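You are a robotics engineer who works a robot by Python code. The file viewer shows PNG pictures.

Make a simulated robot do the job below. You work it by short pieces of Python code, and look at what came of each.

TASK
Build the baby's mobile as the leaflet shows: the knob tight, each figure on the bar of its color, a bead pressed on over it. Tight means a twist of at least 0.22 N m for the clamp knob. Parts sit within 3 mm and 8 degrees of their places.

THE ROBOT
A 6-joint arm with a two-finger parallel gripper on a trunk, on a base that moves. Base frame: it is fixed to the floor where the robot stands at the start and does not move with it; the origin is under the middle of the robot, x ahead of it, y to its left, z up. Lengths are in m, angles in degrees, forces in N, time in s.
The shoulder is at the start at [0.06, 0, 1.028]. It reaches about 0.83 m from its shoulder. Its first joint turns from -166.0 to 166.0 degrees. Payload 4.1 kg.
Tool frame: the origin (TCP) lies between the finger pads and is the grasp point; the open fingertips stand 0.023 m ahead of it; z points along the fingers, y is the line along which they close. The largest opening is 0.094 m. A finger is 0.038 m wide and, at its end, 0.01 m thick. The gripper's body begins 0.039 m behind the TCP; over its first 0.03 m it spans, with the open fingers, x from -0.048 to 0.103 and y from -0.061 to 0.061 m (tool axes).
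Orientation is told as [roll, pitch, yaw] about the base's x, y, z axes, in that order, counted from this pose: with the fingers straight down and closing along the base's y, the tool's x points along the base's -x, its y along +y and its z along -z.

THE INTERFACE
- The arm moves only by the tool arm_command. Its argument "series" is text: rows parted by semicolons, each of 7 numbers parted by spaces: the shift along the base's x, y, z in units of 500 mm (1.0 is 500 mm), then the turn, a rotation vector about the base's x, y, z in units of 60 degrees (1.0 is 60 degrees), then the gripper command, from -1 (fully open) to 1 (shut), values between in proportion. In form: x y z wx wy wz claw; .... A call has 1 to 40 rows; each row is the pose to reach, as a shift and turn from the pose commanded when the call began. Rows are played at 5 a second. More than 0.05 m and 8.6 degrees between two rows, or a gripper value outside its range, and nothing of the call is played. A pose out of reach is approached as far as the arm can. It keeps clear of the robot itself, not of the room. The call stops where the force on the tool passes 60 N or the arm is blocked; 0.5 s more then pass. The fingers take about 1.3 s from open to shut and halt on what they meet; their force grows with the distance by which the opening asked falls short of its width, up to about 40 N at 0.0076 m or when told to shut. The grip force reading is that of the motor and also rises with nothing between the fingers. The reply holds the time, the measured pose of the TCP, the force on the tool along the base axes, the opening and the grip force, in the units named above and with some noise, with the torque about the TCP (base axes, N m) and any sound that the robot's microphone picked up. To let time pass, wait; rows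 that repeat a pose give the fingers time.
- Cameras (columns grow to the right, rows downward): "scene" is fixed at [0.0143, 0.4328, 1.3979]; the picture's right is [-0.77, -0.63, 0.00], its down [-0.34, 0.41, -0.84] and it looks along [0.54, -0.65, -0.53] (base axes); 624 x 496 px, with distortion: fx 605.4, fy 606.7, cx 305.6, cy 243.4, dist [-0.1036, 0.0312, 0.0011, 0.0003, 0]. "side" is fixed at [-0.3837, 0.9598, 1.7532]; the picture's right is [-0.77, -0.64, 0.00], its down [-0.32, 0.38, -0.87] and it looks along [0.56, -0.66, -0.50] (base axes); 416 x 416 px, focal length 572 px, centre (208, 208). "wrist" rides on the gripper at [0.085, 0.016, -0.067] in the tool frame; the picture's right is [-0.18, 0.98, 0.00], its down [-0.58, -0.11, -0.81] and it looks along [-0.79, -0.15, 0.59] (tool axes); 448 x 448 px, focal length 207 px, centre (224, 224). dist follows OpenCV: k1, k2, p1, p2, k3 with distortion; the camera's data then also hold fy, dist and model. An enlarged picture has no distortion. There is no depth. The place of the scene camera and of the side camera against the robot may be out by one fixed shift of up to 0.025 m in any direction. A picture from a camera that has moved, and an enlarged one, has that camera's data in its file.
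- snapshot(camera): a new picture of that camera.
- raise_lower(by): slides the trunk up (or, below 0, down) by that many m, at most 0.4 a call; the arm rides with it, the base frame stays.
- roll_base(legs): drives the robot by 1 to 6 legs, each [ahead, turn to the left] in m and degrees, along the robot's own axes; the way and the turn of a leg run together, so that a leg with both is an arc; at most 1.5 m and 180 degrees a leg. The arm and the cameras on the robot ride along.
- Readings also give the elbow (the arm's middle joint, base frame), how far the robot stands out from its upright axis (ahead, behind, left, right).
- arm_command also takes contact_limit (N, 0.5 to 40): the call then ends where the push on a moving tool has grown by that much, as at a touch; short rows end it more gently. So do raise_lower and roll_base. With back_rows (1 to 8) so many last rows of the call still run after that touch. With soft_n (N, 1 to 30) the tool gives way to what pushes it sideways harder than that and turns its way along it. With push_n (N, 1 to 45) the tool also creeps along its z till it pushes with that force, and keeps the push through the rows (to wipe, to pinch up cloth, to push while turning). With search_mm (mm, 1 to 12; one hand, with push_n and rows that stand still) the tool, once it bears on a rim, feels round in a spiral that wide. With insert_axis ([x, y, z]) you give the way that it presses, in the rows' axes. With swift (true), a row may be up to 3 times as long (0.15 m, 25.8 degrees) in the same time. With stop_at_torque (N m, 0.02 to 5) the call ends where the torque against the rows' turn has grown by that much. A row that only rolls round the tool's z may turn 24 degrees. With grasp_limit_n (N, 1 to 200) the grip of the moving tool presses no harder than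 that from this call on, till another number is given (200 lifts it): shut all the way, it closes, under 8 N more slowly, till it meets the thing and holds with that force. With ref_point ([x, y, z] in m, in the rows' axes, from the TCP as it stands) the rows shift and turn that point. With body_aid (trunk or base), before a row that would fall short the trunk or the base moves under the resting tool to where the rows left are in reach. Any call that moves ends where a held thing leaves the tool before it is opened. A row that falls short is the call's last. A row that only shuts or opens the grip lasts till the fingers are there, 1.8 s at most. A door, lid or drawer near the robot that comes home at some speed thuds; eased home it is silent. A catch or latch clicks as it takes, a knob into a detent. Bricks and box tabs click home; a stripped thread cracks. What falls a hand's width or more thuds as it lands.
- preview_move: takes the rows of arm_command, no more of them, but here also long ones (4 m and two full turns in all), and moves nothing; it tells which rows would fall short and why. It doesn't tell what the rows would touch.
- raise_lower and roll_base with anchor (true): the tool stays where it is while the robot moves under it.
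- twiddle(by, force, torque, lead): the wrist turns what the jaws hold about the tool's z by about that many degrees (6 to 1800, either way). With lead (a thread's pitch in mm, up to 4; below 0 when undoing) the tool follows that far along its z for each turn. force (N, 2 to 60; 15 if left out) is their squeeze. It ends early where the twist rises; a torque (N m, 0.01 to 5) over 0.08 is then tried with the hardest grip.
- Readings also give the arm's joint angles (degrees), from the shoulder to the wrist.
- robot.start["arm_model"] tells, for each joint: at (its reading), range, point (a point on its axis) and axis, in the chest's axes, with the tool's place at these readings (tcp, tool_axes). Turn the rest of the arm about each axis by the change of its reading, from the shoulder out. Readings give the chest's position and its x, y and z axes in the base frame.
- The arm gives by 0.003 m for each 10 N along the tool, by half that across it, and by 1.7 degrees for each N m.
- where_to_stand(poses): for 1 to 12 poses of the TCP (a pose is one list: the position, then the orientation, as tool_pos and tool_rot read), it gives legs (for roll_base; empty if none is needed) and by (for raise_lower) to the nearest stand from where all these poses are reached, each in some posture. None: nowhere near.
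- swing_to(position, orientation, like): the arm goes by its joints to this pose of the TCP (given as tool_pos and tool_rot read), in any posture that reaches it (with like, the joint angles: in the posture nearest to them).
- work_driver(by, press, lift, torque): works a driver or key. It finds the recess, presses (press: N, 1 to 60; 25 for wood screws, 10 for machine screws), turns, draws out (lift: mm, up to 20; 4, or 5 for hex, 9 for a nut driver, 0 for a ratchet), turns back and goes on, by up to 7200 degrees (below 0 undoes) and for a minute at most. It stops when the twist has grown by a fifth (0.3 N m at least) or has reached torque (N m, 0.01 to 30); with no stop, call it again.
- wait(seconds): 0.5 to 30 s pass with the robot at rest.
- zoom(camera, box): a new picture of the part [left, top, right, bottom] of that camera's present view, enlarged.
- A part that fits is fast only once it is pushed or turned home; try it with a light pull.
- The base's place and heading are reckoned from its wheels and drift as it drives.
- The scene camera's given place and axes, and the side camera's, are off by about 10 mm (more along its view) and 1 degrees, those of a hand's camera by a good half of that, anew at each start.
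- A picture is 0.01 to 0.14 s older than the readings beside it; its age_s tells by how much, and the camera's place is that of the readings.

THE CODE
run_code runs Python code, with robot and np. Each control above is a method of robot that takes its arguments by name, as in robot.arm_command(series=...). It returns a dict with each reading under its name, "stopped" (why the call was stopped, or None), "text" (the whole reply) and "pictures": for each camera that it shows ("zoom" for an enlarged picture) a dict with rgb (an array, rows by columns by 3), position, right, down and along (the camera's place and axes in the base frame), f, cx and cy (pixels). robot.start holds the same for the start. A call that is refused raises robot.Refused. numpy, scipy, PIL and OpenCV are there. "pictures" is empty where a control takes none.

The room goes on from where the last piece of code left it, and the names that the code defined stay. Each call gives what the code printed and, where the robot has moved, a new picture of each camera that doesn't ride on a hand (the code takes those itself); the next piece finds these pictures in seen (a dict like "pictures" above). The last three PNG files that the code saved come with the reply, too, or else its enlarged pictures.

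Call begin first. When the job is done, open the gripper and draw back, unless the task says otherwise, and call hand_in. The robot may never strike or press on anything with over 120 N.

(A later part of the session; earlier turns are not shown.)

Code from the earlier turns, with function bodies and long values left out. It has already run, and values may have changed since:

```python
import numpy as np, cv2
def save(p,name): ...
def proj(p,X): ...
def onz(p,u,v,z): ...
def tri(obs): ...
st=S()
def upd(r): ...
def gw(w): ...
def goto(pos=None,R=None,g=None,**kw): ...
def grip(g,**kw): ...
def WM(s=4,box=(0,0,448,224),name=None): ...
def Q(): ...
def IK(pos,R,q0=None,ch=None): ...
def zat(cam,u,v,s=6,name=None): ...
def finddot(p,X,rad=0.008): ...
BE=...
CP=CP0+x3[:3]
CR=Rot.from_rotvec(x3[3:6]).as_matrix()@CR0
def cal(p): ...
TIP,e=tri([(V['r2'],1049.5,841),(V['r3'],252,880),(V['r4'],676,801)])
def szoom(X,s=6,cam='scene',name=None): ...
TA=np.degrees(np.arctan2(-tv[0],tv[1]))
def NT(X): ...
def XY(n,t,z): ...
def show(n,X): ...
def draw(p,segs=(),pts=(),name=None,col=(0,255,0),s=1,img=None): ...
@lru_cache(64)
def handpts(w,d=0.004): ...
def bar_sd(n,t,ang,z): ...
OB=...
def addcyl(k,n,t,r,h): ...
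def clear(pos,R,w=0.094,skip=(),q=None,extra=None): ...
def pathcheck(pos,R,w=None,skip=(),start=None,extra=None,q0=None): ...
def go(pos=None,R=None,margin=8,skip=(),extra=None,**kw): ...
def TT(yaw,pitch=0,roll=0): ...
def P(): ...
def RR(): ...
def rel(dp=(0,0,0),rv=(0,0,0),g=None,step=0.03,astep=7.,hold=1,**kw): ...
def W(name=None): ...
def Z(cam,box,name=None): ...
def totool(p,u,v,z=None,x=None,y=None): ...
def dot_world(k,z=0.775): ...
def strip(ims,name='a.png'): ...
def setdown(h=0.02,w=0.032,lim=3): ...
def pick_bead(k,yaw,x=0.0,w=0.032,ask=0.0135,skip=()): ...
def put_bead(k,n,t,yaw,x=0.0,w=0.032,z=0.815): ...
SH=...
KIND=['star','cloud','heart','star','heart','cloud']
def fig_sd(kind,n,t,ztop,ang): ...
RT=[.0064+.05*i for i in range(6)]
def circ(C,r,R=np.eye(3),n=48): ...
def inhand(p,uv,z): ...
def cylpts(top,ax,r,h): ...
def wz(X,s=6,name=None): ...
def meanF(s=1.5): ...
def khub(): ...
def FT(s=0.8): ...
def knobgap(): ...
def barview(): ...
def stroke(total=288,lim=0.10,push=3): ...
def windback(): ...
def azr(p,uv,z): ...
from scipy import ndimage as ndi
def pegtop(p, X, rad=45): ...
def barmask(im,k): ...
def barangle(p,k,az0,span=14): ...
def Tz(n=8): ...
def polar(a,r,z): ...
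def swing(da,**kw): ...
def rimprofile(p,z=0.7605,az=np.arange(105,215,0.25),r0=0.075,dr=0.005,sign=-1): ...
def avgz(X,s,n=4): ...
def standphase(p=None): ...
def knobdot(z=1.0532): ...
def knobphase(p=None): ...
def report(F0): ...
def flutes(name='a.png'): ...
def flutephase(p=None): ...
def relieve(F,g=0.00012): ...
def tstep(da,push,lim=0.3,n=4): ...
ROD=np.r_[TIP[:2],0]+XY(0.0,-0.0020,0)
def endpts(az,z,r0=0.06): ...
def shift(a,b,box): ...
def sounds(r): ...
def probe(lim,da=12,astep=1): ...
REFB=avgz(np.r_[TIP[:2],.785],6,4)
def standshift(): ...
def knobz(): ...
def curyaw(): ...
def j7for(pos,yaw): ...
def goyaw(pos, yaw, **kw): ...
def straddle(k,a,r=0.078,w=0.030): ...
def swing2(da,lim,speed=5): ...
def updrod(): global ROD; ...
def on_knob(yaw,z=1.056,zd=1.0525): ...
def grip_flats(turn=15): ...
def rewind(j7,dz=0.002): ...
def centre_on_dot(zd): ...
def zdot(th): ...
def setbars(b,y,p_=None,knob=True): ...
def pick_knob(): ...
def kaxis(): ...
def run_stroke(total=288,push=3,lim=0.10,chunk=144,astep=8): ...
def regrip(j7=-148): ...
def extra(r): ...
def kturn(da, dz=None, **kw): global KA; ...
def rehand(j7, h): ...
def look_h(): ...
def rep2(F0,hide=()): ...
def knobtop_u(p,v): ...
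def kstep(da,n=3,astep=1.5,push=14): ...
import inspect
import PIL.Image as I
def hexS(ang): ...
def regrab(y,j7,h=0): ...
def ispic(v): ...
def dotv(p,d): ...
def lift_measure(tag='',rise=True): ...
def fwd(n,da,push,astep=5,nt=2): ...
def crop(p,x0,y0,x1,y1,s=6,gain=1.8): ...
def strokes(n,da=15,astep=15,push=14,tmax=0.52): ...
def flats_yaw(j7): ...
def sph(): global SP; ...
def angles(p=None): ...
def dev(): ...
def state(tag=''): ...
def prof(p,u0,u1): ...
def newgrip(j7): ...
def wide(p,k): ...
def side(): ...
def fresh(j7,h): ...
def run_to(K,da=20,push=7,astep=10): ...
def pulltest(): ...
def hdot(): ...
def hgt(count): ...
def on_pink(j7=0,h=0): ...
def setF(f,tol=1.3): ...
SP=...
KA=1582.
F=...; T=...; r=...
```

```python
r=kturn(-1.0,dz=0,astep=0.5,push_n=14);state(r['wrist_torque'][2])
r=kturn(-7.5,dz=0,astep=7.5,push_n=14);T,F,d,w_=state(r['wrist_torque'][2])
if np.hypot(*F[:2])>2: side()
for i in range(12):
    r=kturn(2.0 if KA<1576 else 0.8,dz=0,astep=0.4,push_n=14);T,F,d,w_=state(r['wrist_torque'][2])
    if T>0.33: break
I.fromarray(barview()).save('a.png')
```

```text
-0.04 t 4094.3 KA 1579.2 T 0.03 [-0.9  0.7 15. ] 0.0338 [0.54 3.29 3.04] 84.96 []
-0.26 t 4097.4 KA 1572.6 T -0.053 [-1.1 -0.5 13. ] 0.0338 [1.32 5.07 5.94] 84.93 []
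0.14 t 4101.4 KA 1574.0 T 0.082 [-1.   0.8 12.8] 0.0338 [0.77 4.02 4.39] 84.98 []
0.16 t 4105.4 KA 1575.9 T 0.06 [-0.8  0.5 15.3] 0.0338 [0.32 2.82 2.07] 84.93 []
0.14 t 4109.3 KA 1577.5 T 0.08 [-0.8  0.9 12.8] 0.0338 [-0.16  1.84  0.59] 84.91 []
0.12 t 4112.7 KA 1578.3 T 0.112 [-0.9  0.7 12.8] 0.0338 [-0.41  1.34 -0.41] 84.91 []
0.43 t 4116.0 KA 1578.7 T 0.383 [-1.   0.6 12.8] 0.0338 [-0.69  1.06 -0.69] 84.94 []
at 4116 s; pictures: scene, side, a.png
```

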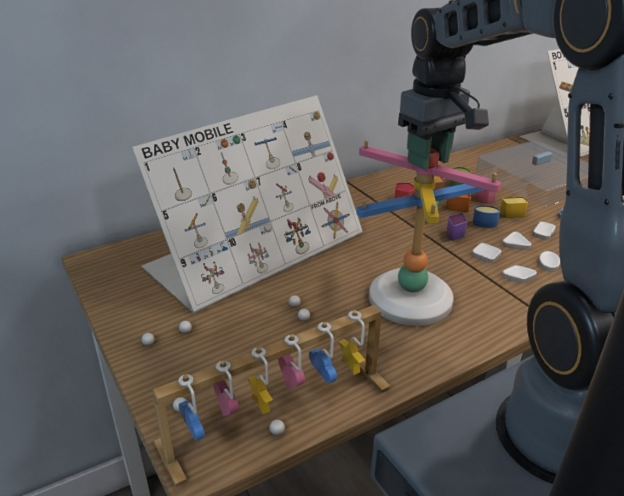

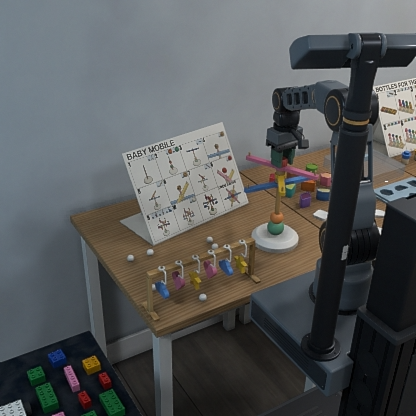

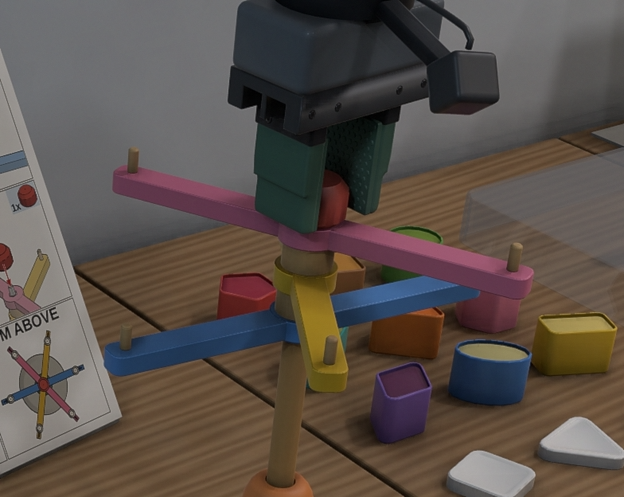

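```python
upd(robot.wait(seconds=2));state()
grip(gw(0.046));rel([0,0,1.115-P()[2]],step=0.01,hold=1)
print(dev(),SP,hdot(),knobphase(),knobphase());updrod()
d=dev();setbars(SP+d[0],SP+60+d[1],SP+120+d[2]);print(NT(ROD),list(OB))
KREF=avgz(TIP,6,4)
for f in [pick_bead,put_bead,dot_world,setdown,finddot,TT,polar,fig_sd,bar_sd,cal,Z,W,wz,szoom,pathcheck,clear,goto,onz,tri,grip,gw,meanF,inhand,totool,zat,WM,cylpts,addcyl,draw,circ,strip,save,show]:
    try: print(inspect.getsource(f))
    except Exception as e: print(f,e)
print(BE,RT,KIND)
I.fromarray(szoom(TIP,6)['rgb']).save('a.png')
```

```text
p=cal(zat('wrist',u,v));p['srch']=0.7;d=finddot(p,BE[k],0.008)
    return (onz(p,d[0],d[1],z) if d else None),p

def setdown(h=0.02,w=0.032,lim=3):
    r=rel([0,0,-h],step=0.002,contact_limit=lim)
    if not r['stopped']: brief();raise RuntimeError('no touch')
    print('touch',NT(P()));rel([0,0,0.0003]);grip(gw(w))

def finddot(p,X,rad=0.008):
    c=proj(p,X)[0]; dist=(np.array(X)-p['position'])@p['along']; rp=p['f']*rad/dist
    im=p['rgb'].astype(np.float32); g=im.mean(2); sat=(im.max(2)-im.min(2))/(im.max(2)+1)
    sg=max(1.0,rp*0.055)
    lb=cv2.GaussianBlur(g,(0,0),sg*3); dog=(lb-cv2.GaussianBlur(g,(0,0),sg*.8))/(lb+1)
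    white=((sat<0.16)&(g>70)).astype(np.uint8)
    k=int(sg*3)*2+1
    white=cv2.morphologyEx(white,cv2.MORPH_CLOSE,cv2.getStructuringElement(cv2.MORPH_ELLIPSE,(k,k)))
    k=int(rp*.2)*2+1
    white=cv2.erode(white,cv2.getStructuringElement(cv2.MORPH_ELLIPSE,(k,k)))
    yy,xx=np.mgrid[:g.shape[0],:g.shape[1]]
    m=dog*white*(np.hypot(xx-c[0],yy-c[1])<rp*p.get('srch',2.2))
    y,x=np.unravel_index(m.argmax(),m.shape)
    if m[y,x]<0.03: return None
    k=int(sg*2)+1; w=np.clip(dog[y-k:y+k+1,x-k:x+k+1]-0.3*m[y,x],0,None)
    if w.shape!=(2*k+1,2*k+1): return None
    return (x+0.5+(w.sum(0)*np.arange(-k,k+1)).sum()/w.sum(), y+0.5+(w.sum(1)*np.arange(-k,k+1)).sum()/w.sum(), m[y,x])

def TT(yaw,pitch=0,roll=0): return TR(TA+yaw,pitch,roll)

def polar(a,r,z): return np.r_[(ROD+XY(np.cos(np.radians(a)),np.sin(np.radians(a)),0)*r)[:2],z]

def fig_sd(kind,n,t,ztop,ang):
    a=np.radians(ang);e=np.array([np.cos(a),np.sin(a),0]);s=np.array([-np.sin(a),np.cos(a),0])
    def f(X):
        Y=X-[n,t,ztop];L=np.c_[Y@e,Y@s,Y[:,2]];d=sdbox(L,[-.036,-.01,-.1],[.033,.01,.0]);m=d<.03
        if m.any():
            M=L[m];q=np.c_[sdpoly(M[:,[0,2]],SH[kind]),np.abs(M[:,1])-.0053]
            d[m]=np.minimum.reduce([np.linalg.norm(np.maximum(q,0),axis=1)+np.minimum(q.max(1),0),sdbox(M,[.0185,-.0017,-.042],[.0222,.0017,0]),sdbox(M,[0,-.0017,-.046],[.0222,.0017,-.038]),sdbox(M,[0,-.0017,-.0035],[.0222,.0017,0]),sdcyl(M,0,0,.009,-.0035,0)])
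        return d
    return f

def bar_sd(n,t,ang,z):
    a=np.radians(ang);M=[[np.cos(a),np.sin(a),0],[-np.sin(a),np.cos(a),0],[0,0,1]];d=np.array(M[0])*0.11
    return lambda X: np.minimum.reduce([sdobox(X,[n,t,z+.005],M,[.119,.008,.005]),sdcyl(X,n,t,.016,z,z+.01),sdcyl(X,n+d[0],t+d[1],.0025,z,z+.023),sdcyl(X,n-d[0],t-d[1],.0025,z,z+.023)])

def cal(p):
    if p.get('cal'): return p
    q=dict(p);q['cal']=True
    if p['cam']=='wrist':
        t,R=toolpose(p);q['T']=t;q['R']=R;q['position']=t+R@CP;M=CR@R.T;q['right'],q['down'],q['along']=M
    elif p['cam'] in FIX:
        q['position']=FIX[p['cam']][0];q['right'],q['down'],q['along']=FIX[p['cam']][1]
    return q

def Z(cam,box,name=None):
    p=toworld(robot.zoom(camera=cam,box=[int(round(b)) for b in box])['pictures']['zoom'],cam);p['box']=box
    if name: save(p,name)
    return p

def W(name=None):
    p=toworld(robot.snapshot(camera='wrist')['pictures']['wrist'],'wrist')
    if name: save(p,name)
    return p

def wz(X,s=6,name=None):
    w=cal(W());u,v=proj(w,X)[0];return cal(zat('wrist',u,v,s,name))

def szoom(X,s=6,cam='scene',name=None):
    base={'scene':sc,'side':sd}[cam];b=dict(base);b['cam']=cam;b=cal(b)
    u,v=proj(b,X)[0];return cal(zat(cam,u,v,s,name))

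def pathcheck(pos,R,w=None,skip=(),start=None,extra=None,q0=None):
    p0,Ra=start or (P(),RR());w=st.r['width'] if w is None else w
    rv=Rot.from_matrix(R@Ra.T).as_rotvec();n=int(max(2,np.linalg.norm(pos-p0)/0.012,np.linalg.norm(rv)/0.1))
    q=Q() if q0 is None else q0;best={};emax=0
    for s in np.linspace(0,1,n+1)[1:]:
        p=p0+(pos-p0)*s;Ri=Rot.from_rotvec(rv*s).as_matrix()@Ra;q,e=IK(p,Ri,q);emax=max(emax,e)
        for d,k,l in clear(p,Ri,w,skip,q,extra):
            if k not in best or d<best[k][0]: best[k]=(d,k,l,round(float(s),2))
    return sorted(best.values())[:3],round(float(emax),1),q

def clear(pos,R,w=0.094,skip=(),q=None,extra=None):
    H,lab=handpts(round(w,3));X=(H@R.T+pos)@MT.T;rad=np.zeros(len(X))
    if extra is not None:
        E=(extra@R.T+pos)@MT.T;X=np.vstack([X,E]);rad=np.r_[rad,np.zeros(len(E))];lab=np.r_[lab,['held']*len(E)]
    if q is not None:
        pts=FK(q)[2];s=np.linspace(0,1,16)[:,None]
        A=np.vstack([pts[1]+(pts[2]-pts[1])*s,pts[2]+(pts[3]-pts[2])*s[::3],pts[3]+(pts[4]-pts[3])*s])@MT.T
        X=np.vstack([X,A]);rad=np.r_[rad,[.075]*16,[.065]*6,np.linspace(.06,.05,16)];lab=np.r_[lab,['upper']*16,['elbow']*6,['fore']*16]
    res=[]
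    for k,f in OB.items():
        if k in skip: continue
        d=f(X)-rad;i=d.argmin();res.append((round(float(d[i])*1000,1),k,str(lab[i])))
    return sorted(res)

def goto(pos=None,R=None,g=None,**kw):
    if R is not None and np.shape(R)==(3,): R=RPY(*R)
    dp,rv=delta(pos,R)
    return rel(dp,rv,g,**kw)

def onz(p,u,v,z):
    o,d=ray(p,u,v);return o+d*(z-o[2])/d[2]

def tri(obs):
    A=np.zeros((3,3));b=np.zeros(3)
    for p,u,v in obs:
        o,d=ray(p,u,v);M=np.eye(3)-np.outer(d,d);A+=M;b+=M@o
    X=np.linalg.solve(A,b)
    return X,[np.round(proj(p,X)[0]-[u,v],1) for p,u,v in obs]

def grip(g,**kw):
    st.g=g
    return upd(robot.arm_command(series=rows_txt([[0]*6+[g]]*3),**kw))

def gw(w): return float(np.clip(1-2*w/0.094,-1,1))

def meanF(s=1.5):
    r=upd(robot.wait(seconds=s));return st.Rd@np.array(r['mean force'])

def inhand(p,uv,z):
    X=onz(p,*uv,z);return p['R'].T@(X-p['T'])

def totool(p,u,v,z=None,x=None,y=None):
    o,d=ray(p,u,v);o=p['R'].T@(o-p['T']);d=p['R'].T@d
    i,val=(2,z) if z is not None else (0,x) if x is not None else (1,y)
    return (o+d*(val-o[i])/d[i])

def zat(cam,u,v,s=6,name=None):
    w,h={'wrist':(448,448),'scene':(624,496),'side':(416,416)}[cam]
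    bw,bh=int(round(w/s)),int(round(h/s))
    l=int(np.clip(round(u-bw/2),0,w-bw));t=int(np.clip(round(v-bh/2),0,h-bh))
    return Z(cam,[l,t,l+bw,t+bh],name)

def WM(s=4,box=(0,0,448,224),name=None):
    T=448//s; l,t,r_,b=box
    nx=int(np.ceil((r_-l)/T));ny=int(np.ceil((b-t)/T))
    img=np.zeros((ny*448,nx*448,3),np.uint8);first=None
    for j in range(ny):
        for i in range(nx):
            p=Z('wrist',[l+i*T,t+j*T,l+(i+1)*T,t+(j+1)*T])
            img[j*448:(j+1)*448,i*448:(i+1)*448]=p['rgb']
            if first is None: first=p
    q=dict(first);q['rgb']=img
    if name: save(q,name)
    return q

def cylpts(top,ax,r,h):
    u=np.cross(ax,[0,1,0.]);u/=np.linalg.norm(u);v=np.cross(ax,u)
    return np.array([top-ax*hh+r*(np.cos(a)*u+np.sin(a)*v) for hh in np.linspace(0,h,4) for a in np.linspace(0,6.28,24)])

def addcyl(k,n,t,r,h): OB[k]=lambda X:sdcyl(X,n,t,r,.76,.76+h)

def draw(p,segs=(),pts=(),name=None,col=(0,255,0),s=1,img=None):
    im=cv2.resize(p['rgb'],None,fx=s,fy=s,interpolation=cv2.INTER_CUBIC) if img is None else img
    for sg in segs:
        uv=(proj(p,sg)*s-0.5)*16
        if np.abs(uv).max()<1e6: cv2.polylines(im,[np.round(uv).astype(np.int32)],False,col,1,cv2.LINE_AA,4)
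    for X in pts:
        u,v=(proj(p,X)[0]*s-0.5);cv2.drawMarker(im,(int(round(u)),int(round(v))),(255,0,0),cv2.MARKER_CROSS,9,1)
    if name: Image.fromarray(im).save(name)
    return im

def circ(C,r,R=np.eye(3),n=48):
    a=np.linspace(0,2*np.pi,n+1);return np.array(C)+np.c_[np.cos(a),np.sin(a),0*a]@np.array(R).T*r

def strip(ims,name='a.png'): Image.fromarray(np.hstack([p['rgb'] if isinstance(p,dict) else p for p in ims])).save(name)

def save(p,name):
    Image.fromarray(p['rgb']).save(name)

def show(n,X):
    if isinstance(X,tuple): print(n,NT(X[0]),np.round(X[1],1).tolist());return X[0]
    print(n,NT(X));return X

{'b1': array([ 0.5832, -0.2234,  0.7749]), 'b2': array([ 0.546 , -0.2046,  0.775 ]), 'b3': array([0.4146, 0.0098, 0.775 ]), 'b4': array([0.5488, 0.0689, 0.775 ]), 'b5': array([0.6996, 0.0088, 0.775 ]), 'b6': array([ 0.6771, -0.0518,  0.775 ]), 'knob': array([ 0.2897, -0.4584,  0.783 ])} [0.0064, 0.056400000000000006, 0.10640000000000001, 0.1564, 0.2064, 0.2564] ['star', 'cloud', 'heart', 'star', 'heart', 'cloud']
at 4124 s; pictures: scene, side, a.png
```

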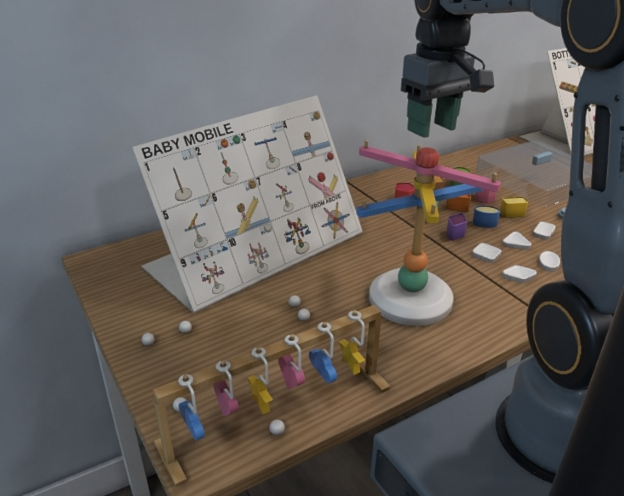

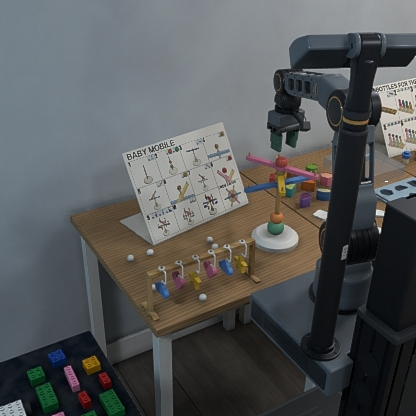

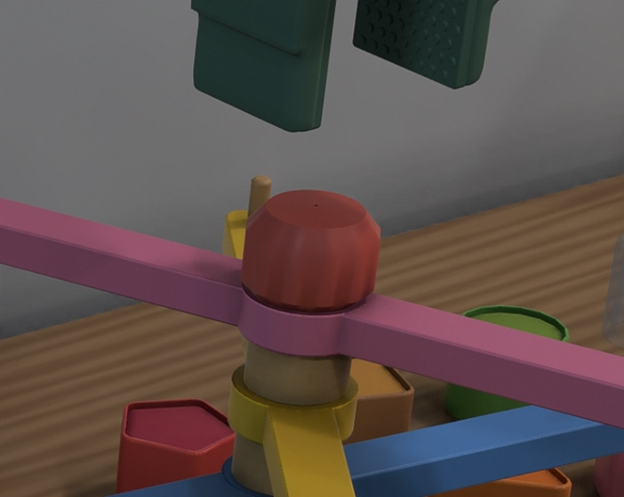

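```python
print(dev(), SP, hdot(), knobphase(), NT(ROD), list(OB))
print(CP,CR,TA,{k:NT(v).round(4) for k,v in BE.items()})
def gain(p,g=1.5): return np.clip(p['rgb']*g,0,255).astype(np.uint8)
A=Z('scene',[178,228,282,311]);B=Z('scene',[262,190,366,273])
I.fromarray(np.hstack([gain(A),gain(B)])).save('a.png')
```

```text
[-0.7   1.05 -0.7 ] 84.95 ('h', np.float64(-0.18), 'x', np.float64(0.599), np.float64(-0.122), array([ 7.2346, -2.5558])) (np.float64(10.8), np.float64(0.0134)) [ 0.5308 -0.2073  0.    ] ['table', 'wall', 'leaflet', 'rod', 'rack', 'toys', 'fig0', 'fig1', 'fig2', 'fig3', 'fig4', 'fig5', 'b1', 'b2', 'b3', 'b4', 'table2', 'b6', 'b5', 'blue', 'sp1', 'yellow', 'sp2', 'pink', 'knob']
[ 0.0738  0.0122 -0.0676] [[-0.1967  0.9805  0.0004]
 [-0.5804 -0.1161 -0.806 ]
 [-0.7902 -0.1588  0.5919]] -19.14667218013769 {'b1': array([ 0.6242, -0.0198,  0.7749]), 'b2': array([ 0.5829, -0.0142,  0.775 ]), 'b3': array([0.3885, 0.1452, 0.775 ]), 'b4': array([0.4958, 0.2451, 0.775 ]), 'b5': array([0.658 , 0.2378, 0.775 ]), 'b6': array([0.6566, 0.1731, 0.775 ]), 'knob': array([ 0.424, -0.338,  0.783])}
at 4124 s; pictures: a.png
```

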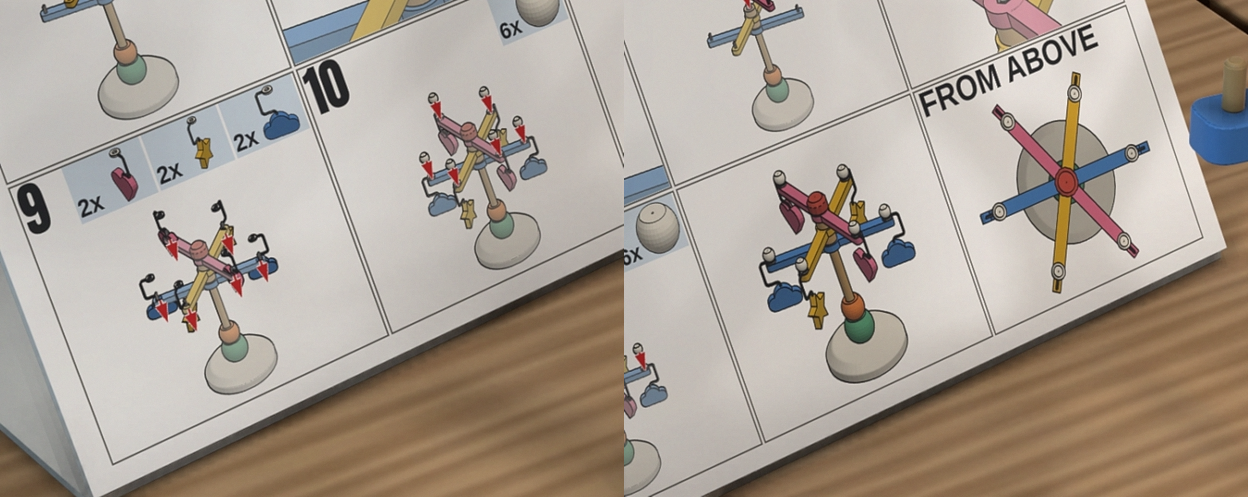

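```python
for k in ('b1','b2'):
    for yaw in (0,-30,-60,-90,30):
        R=TT(yaw);G=np.r_[BE[k][:2],.783];q,e=IK(G,R,np.r_[Q()[:5],j7for(G,yaw)])
        print(k,yaw,round(e,1),q.round(0),clear(G,R,0.032,skip=['table',k],q=q)[:3],clear(G+[0,0,.1],R,0.032,skip=['table',k],q=q)[:1])
H,lab=handpts(0.03);print({l:(H[lab==l].min(0).round(3).tolist(),H[lab==l].max(0).round(3).tolist()) for l in set(lab)})
```

```text
b1 0 0.0 [-11.  48.  93.   0.  39.  11.] [(14.6, 'b2', 'tip1'), (27.8, 'blue', 'fore'), (66.0, 'fig0', 'cam')] [(27.8, 'blue', 'fore')]
b1 -30 0.0 [-11.  48.  93.   0.  39.  41.] [(9.5, 'b2', 'tip-1'), (27.8, 'blue', 'fore'), (60.9, 'leaflet', 'tip1')] [(27.8, 'blue', 'fore')]
b1 -60 0.0 [-11.  48.  93.   0.  39.  71.] [(-0.9, 'b2', 'tip-1'), (27.8, 'blue', 'fore'), (61.1, 'leaflet', 'tip1')] [(27.8, 'blue', 'fore')]
b1 -90 0.0 [-11.  48.  93.   0.  39. 101.] [(4.9, 'b2', 'tip-1'), (27.9, 'blue', 'fore'), (63.1, 'leaflet', 'rail')] [(27.9, 'blue', 'fore')]
b1 30 0.0 [-11.  48.  93.   0.  39. -19.] [(4.0, 'b2', 'tip1'), (27.8, 'blue', 'fore'), (65.6, 'leaflet', 'tip-1')] [(11.6, 'blue', 'cam')]
b2 0 0.0 [-13.  43. 103.   0.  34.  12.] [(14.6, 'b1', 'tip-1'), (23.2, 'blue', 'fore'), (30.3, 'fig0', 'cam')] [(23.2, 'blue', 'fore')]
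b2 -30 0.0 [-13.  43. 103.   0.  34.  42.] [(9.5, 'b1', 'tip1'), (23.2, 'blue', 'fore'), (38.8, 'fig1', 'cam')] [(23.2, 'blue', 'fore')]
b2 -60 0.0 [-13.  43. 103.   0.  34.  72.] [(-0.9, 'b1', 'tip1'), (23.2, 'blue', 'fore'), (75.1, 'rod', 'rail')] [(23.2, 'blue', 'fore')]
b2 -90 0.0 [-13.  43. 103.   0.  34. 102.] [(4.9, 'b1', 'tip1'), (23.2, 'blue', 'fore'), (84.3, 'rod', 'box')] [(23.2, 'blue', 'fore')]
b2 30 0.0 [-13.  43. 103.   0.  34. -18.] [(4.0, 'b1', 'tip-1'), (23.2, 'blue', 'fore'), (41.6, 'fig0', 'cam')] [(23.2, 'blue', 'fore')]
{np.str_('fin-1'): ([-0.02, -0.029, -0.039], [0.02, -0.015, 0.0]), np.str_('neck'): ([-0.036, -0.036, -0.15], [0.036, 0.036, -0.088]), np.str_('rail'): ([-0.026, -0.05, -0.056], [0.026, 0.05, -0.039]), np.str_('motor'): ([-0.028, -0.048, -0.095], [0.028, 0.048, -0.056]), np.str_('tip1'): ([-0.019, 0.015, 0.0], [0.019, 0.026, 0.023]), np.str_('cam'): ([0.07, -0.003, -0.1], [0.11, 0.035, -0.06]), np.str_('camarm'): ([0.03, -0.003, -0.115], [0.085, 0.025, -0.08]), np.str_('fin1'): ([-0.02, 0.015, -0.039], [0.02, 0.029, 0.0]), np.str_('slide1'): ([-0.016, 0.0, -0.052], [0.016, 0.029, -0.039]), np.str_('slide-1'): ([-0.016, -0.029, -0.052], [0.016, 0.0, -0.039]), np.str_('box'): ([-0.048, -0.02, -0.088], [-0.027, 0.02, -0.054]), np.str_('tip-1'): ([-0.019, -0.026, 0.0], [0.019, -0.015, 0.023])}
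at 4124 s; pictures: none, as the robot has not moved
```

```python
goyaw(XY(0.583,0.0,1.115),0,g=gw(0.032),step=0.02,hold=0)
go(XY(0.583,-0.005,0.95),TT(0),step=0.02,hold=0);go(XY(0.583,-0.014,0.85),TT(0),step=0.02,hold=0)
pick_bead('b2',0)
go(XY(0.583,-0.014,0.83),TT(0),step=0.01,hold=0,margin=3)
put_bead('b2',0.555,0.135,0,z=0.83)
save(cal(W()),'a.png')
```

```text
b2 grip 0.0195 31.4
touch [0.5549 0.1347 0.7843]
b2 [0.554  0.1347 0.775 ]
at 4149 s; pictures: scene, side, a.png
```

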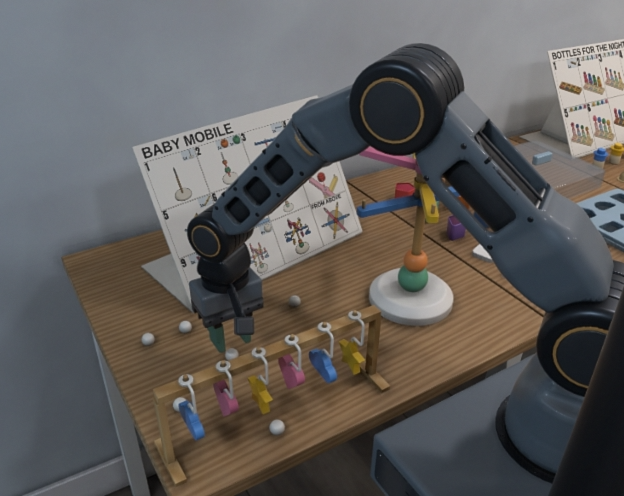

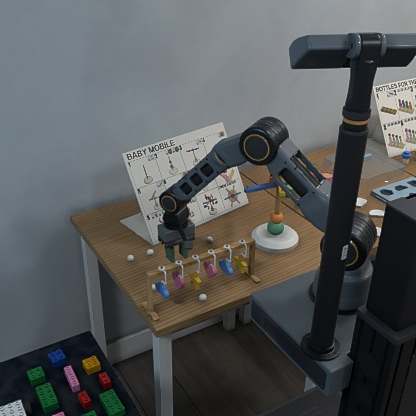

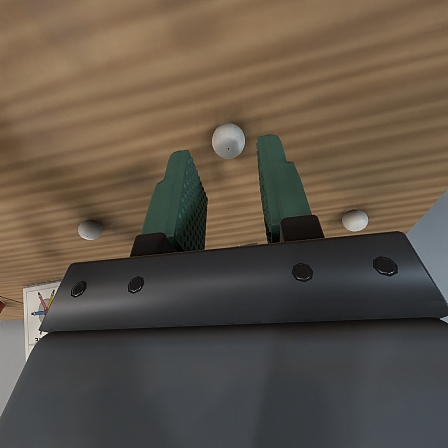

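```python
go(XY(0.62,0.03,0.83),TT(0),step=0.02,hold=0)
pick_bead('b1',0)
go(XY(0.624,-0.02,0.825),TT(0),step=0.01,hold=0,margin=3)
put_bead('b1',0.615,0.105,0,z=0.825)
go(XY(0.57,0.08,0.88),TT(0),step=0.02,hold=0);go(XY(0.50,0.04,0.98),TT(0),step=0.02,hold=1)
print(dev());save(cal(W()),'a.png')
```

```text
b1 grip 0.0195 24.4
touch [0.614  0.1048 0.7842]
b1 [0.6157 0.106  0.775 ]
[-0.69  1.06 -0.69]
at 4172 s; pictures: scene, side, a.png
```

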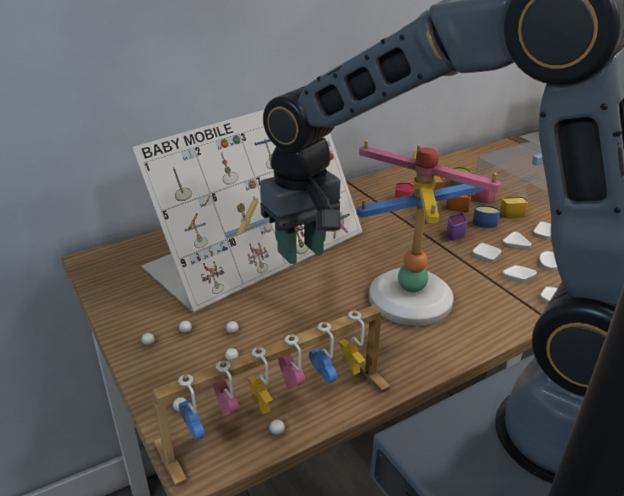

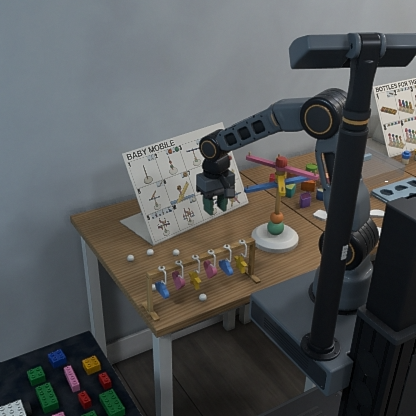

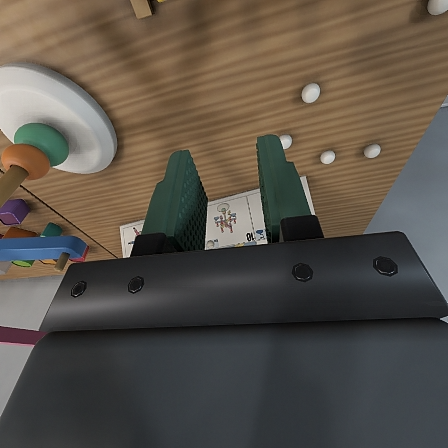

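```python
go(XY(0.4122,RT[1],0.975),TT(0),g=gw(0.03),step=0.02,hold=0);go(XY(0.4122,RT[1],0.935),TT(0),step=0.01,hold=2,margin=5)
C=XY(0.4122,RT[1],0.8935);p=wz(C,6);s=szoom(C-[0,0,.02],6)
save(cal(W()),'a.png');I.fromarray(draw(p,[circ(C,.009),circ(C+[0,0,.006],.003)],s=2)).save('b.png');save(s,'c.png');print(NT(p['T']))
```

```text
[0.4136 0.0571 0.9359]
at 4175 s; pictures: scene, side, a.png, b.png, c.png
```

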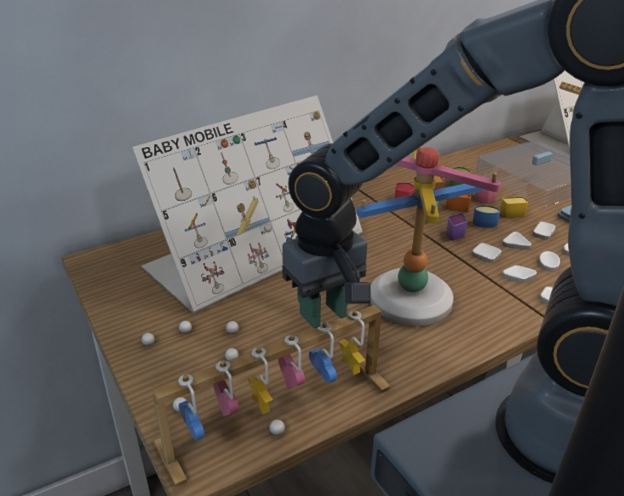

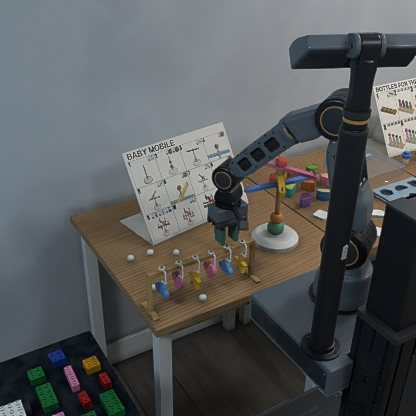

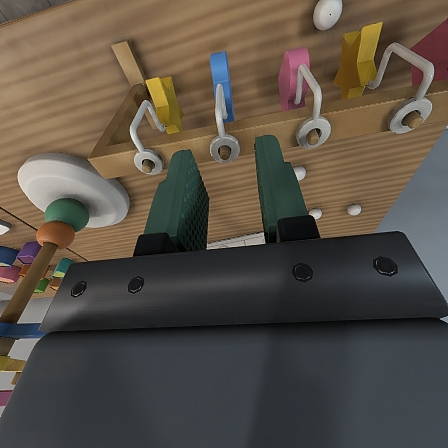

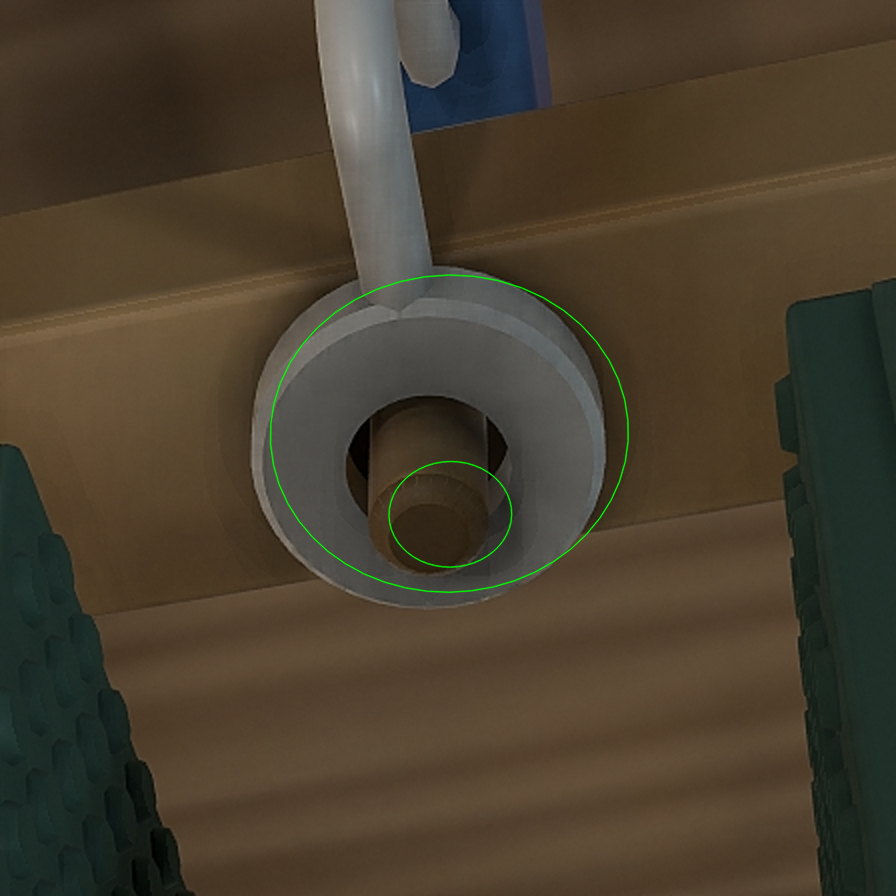

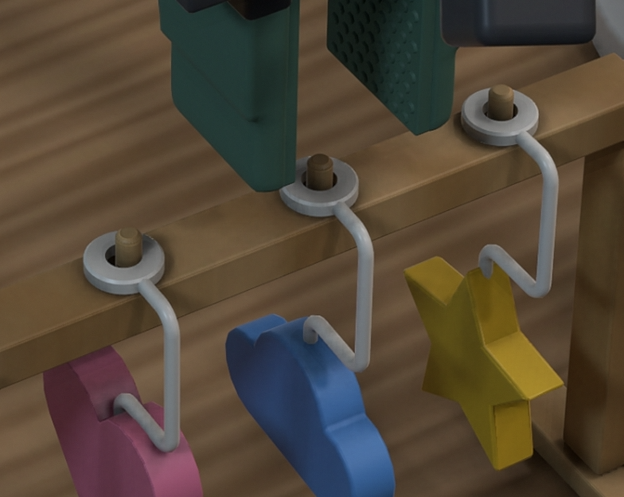

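```python
def fitcirc(p,C,rings,span=0.003,Rm=np.eye(3)):
    # rings: (radius, dz, sign of the outward step in brightness or 0, arc in deg about the direction to the camera or None)
    g=cv2.GaussianBlur(p['rgb'].astype(np.float32),(0,0),1.0);lum=np.log(g.mean(2)+5);rb=(g[...,0]-g[...,2])/(g.sum(2)+15)
    e=Rm.T@(p['position']-C);a0=np.arctan2(e[1],e[0])
    def score(c):
        s=0
        for r,dz,ch,sg,arcs in rings:
            a=a0+np.radians(np.concatenate([np.arange(u,v,4.) for u,v in arcs]));d=np.c_[np.cos(a),np.sin(a),0*a]@Rm.T
            im=lum if ch=='l' else rb*5
            v=[ndi.map_coordinates(im,(proj(p,c+Rm[:,2]*dz+d*(r+k))-0.5)[:,::-1].T,order=1,mode='nearest') for k in (-.00022,.00022)]
            x=(v[1]-v[0])*sg if sg else np.abs(v[1]-v[0]);s+=np.clip(x,-.25,.25).sum()
        return s
    c=np.array(C,float)
    for sp,n in ((span,15),(span/6,7),(span/24,5)):
        G=[c+Rm@[x,y,0] for x in np.linspace(-sp,sp,n) for y in np.linspace(-sp,sp,n)];S=[score(x) for x in G];c=G[int(np.argmax(S))]
    return c,round(max(S),1)
RINGFIT=[(.009,-.0005,'c',1,[(80,280)]),(.0041,0,'c',-1,[(-80,80)])]
cr,s_=fitcirc(p,C,RINGFIT);print(NT(cr),s_)
PEGFIT=[(.002,0,'l',1,[(-100,100)]),(.003,-.001,'c',-1,[(100,260)])]
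cp,s_=fitcirc(p,cr+[0,0,.006],PEGFIT,span=0.002);print(NT(cp),s_)
I.fromarray(draw(p,[circ(cr-[0,0,.0005],.009),circ(cr,.0041),circ(cp,.002),circ(cp-[0,0,.001],.003)],s=2)).save('b.png')
```

```text
[0.4133 0.055  0.8935] 22.5
[0.4133 0.0552 0.8995] 18.4
at 4175 s; pictures: b.png
```

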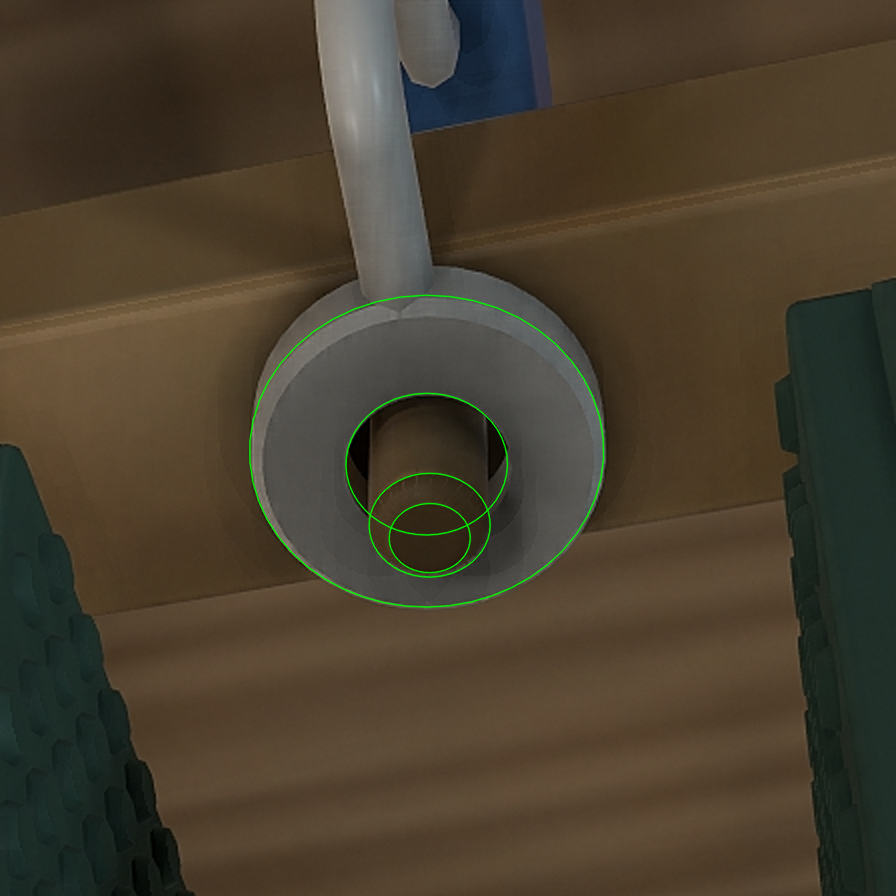

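```python
def onring(i):
    C=XY(0.4133,RT[i]-.0012,0.8935)
    for z in (0.935,0.921):
        p=wz(C,6);cr,s1=fitcirc(p,C,RINGFIT);cp,s2=fitcirc(p,cr+[0,0,.006],PEGFIT,span=0.002);dp=(cr+cp)/2-p['T'];print('ring',NT(cr),s1,'peg',NT(cp),s2,'off',NT(dp)[:2]*1000)
        assert s1>12 and np.hypot(*dp[:2])<0.005
        rel([dp[0],dp[1],0.921-p['T'][2]],step=0.004,hold=2);C=cr
    r=rel([0,0,-0.012],step=0.0015,contact_limit=2.5,hold=1);print('touch',NT(P()),r['contact_force'],bool(r['stopped']))
    assert r['stopped'] and abs(P()[2]-.913)<.002
    return C
C=onring(1);print(meanF(1))
p=wz(C,5);save(p,'a.png');save(szoom(C-[0,0,.02],6),'c.png')
```

```text
ring [0.4134 0.055  0.8935] 22.5 peg [0.4133 0.0551 0.8995] 18.7 off [-0.2313 -2.0869]
ring [0.4131 0.0549 0.8935] 22.5 peg [0.4129 0.055  0.8995] 13.0 off [-0.8463  0.4859]
touch [0.4128 0.0569 0.9132] [-0.1, -0.6, 0.7] True
[-0.0441  0.1489  0.76  ]
at 4180 s; pictures: scene, side, a.png, c.png
```

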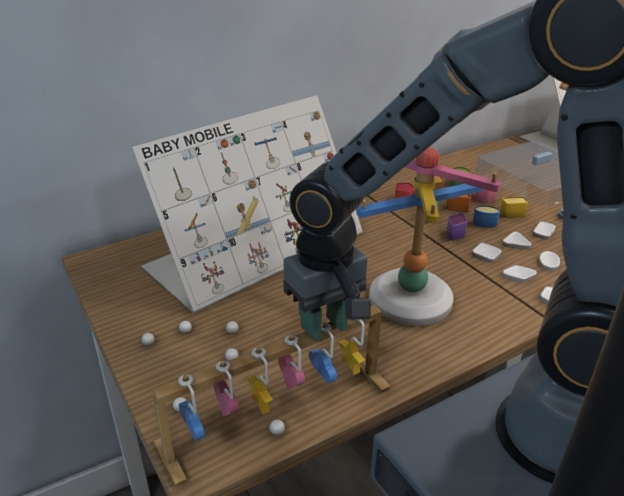

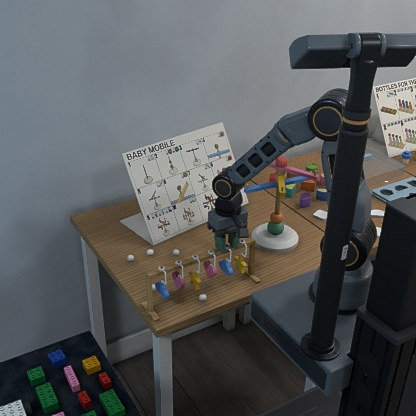

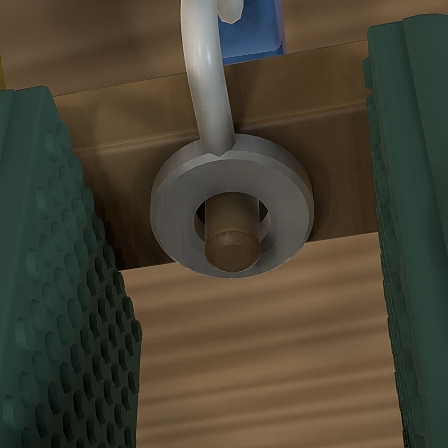

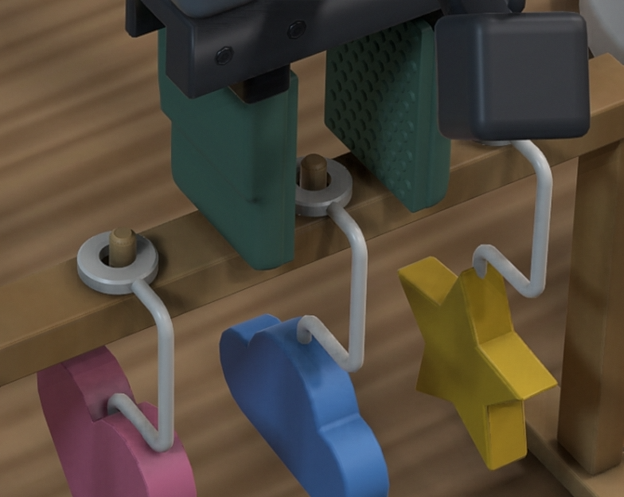

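```python
def ringoff(C):
    p=wz(C,6);Cz=np.r_[C[:2],p['T'][2]-0.0197];cr,s1=fitcirc(p,Cz,RINGFIT);return p['R'].T@(cr-p['T']),cr-p['T'],s1,p
for i in range(3):
    o,dp,s1,p=ringoff(C);print(o*1000,s1)
    if abs(o[1])<0.0006: break
    rel([dp[0],dp[1],0.0003 if i==0 else 0],hold=2)
r=grip(gw(0.021));r=grip(gw(0.0148));print(r['width'],r['grip_force'],meanF(1),NT(P()))
o,dp,s1,p=ringoff(C);print(o*1000,s1);save(p,'a.png');save(szoom(C-[0,0,.02],6),'c.png')
```

```text
[-0.3831 -0.9065 19.698 ] 22.3
[-0.0916  0.4586 19.701 ] 22.3
0.0174 12.4 [-0.2917 -0.3081  0.06  ] [0.4127 0.0538 0.9123]
[-0.2175 -0.0665 19.6998] 13.2
at 4184 s; pictures: scene, side, a.png, c.png
```

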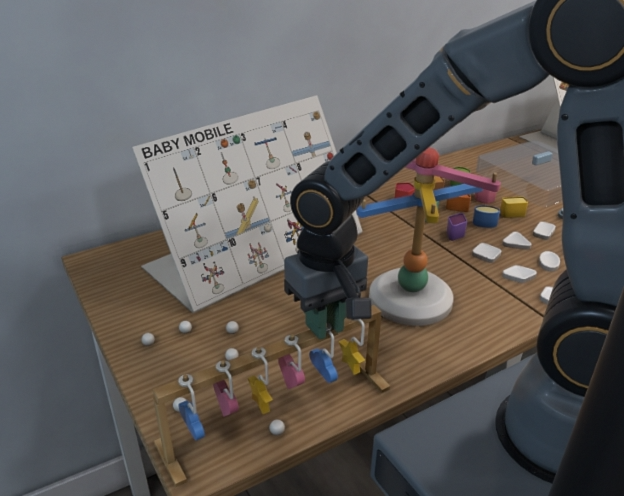

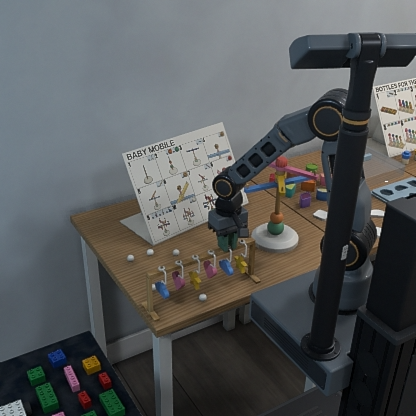

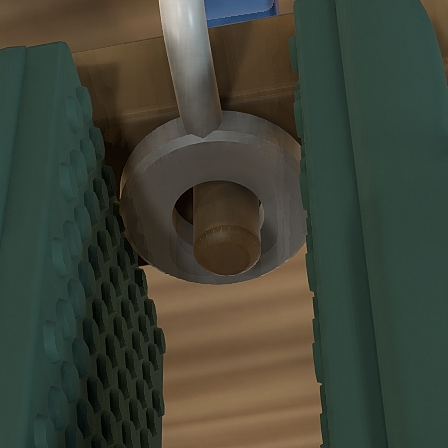

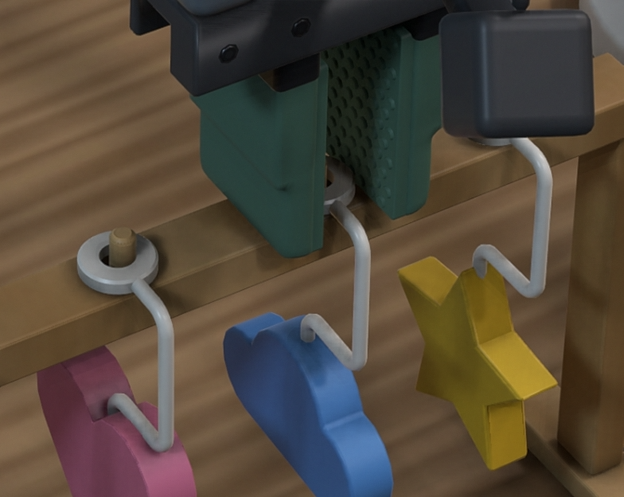

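```python
r=grip(gw(0.014));print(r['width'],r['grip_force'])
r=rel([0,0,0.013],step=0.002,contact_limit=3,hold=2);print(r['stopped'],meanF(1),NT(P()),r['width'])
def held():
    w=cal(W());X=w['T']+w['R']@[0,0,0.0197];p=cal(zat('wrist',*proj(w,X)[0],6));X=p['T']+p['R']@[0,0,0.0197]
    cr,s1=fitcirc(p,X,[(.0041,0,'l',1,[(-180,180)]),(.0041,0,'c',-1,[(-180,180)]),(.0084,0,'l',1,[(-60,60)]),(.009,-.0005,'l',0,[(130,230)])],span=0.002);return p['R'].T@(cr-p['T']),s1,p,cr
o,s1,p,cr=held();print(o*1000,s1)
I.fromarray(draw(p,[circ(cr-[0,0,.0005],.009),circ(cr,.0041),circ(cr,.0084)],s=2)).save('a.png');save(szoom(C-[0,0,.02],6),'c.png')
```

```text
0.017 15.4
None [ 0.1757 -0.2053  0.    ] [0.4121 0.0541 0.9248] 0.0169
[-0.2165  0.12   19.7001] 10.9
at 4188 s; pictures: scene, side, a.png, c.png
```

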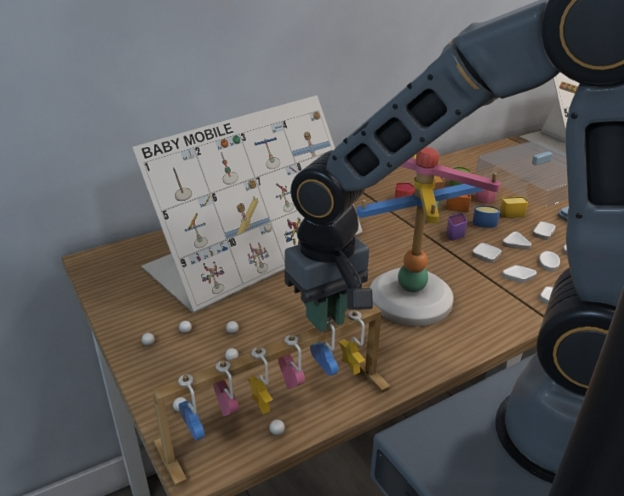

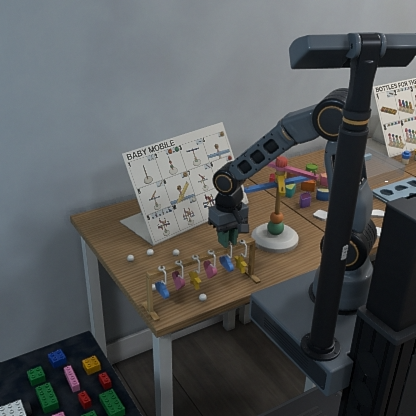

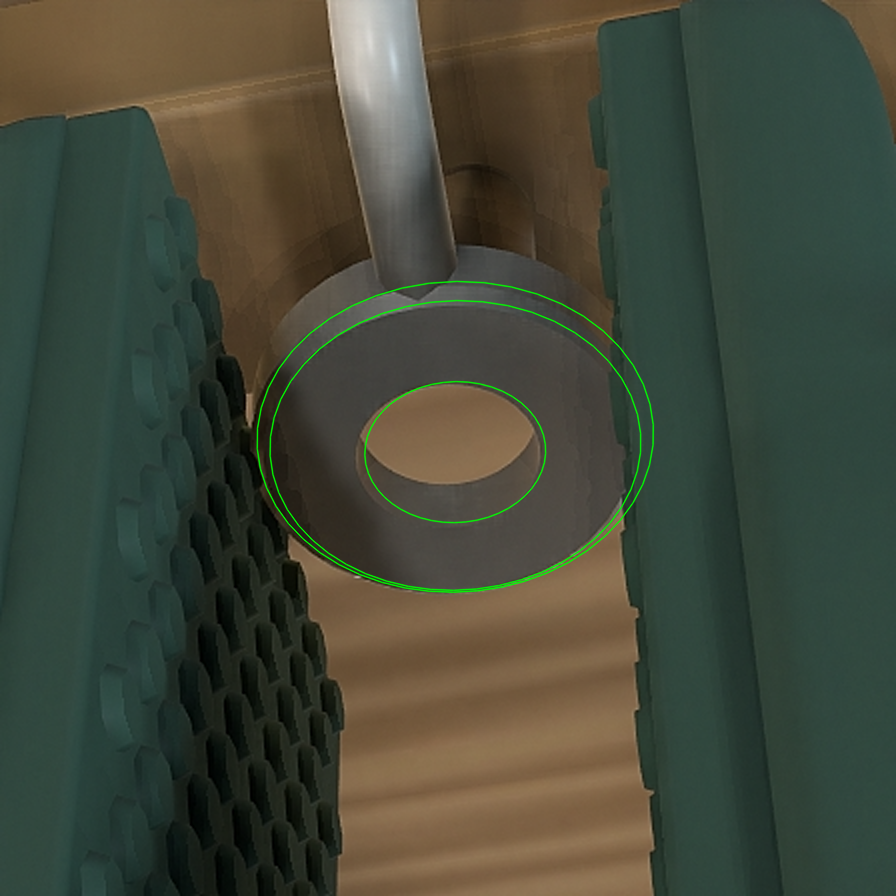

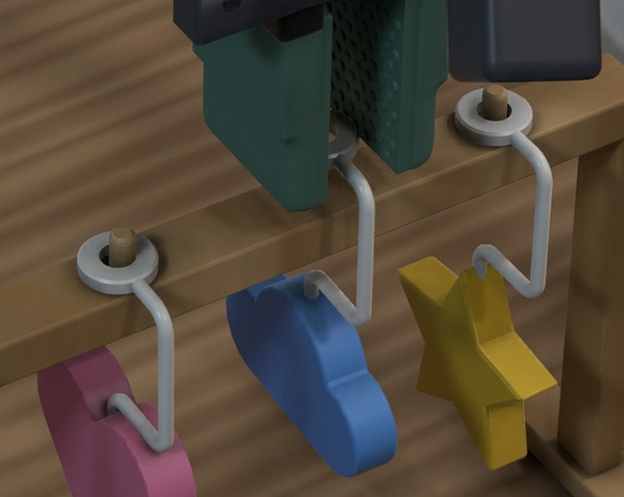

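```python
def figpts(kind):
    pts=[]
    S=np.array(SH[kind]);S=np.vstack([S+(np.roll(S,-1,0)-S)*f for f in (0,.33,.66)])
    for y in (-.0053,.0053): pts+=[[a,y,0.0197-b] for a,b in S]
    pts+=[[x,0,0.0197+z] for x in (.0185,.022) for z in np.linspace(0,.044,10)]+[[x,0,0.0197+.038] for x in np.linspace(0,.02,6)]
    pts+=[[.009*np.cos(a),.009*np.sin(a),.0232] for a in np.linspace(0,6.28,16)]
    return np.array(pts)
print({k:(np.min(v,0).round(4),np.max(v,0).round(4)) for k,v in SH.items()})
def offrack(i):
    OB.pop(f'fig{i}',None)
    r=rel(XY(-0.012,0,0),step=0.002,contact_limit=2.5,hold=0);assert not r['stopped'],r['text']
    r=rel(XY(-0.048,0,0),step=0.005,contact_limit=2.5,hold=1);assert not r['stopped'],r['text']
    st.held=figpts(KIND[i]);print(clear(P(),RR(),0.017,q=Q(),extra=st.held)[:2])
    go(np.r_[P()[:2],1.045],TT(0),step=0.012,hold=1,margin=4)
offrack(1)
BARTOP=dict(blue=0.9719,yellow=0.9998,pink=1.0278)
AZ=dict(blue=84.25,yellow=146.0,pink=24.25)
a=AZ['blue'];goyaw(polar(a,0.172,1.045),a+180,step=0.012,astep=5,hold=1)
go(polar(a,0.168,BARTOP['blue']+0.0405),TT(a+180),step=0.008,hold=2)
o,s1,p,cr=held();print(o*1000,s1)
save(cal(W()),'a.png');X=polar(a,.11,BARTOP['blue']+.0143);pp=wz(X,6)
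I.fromarray(draw(pp,[circ(X,.002),circ(X-[0,0,.001],.003),circ(X-[0,0,.0143],.003)],s=2)).save('b.png');save(szoom(polar(a,.14,.96),5),'c.png')
```

```text
{'heart': (array([-0.028 , -0.0885]), array([ 0.027, -0.037])), 'star': (array([-0.0271, -0.0982]), array([ 0.0261, -0.0475])), 'cloud': (array([-0.034, -0.083]), array([ 0.031, -0.048]))}
[(30.3, 'fig0', 'tip-1'), (30.6, 'fig2', 'tip1')]
[-0.3446 -0.2327 19.6999] 25.6
at 4200 s; pictures: scene, side, a.png, b.png, c.png
```

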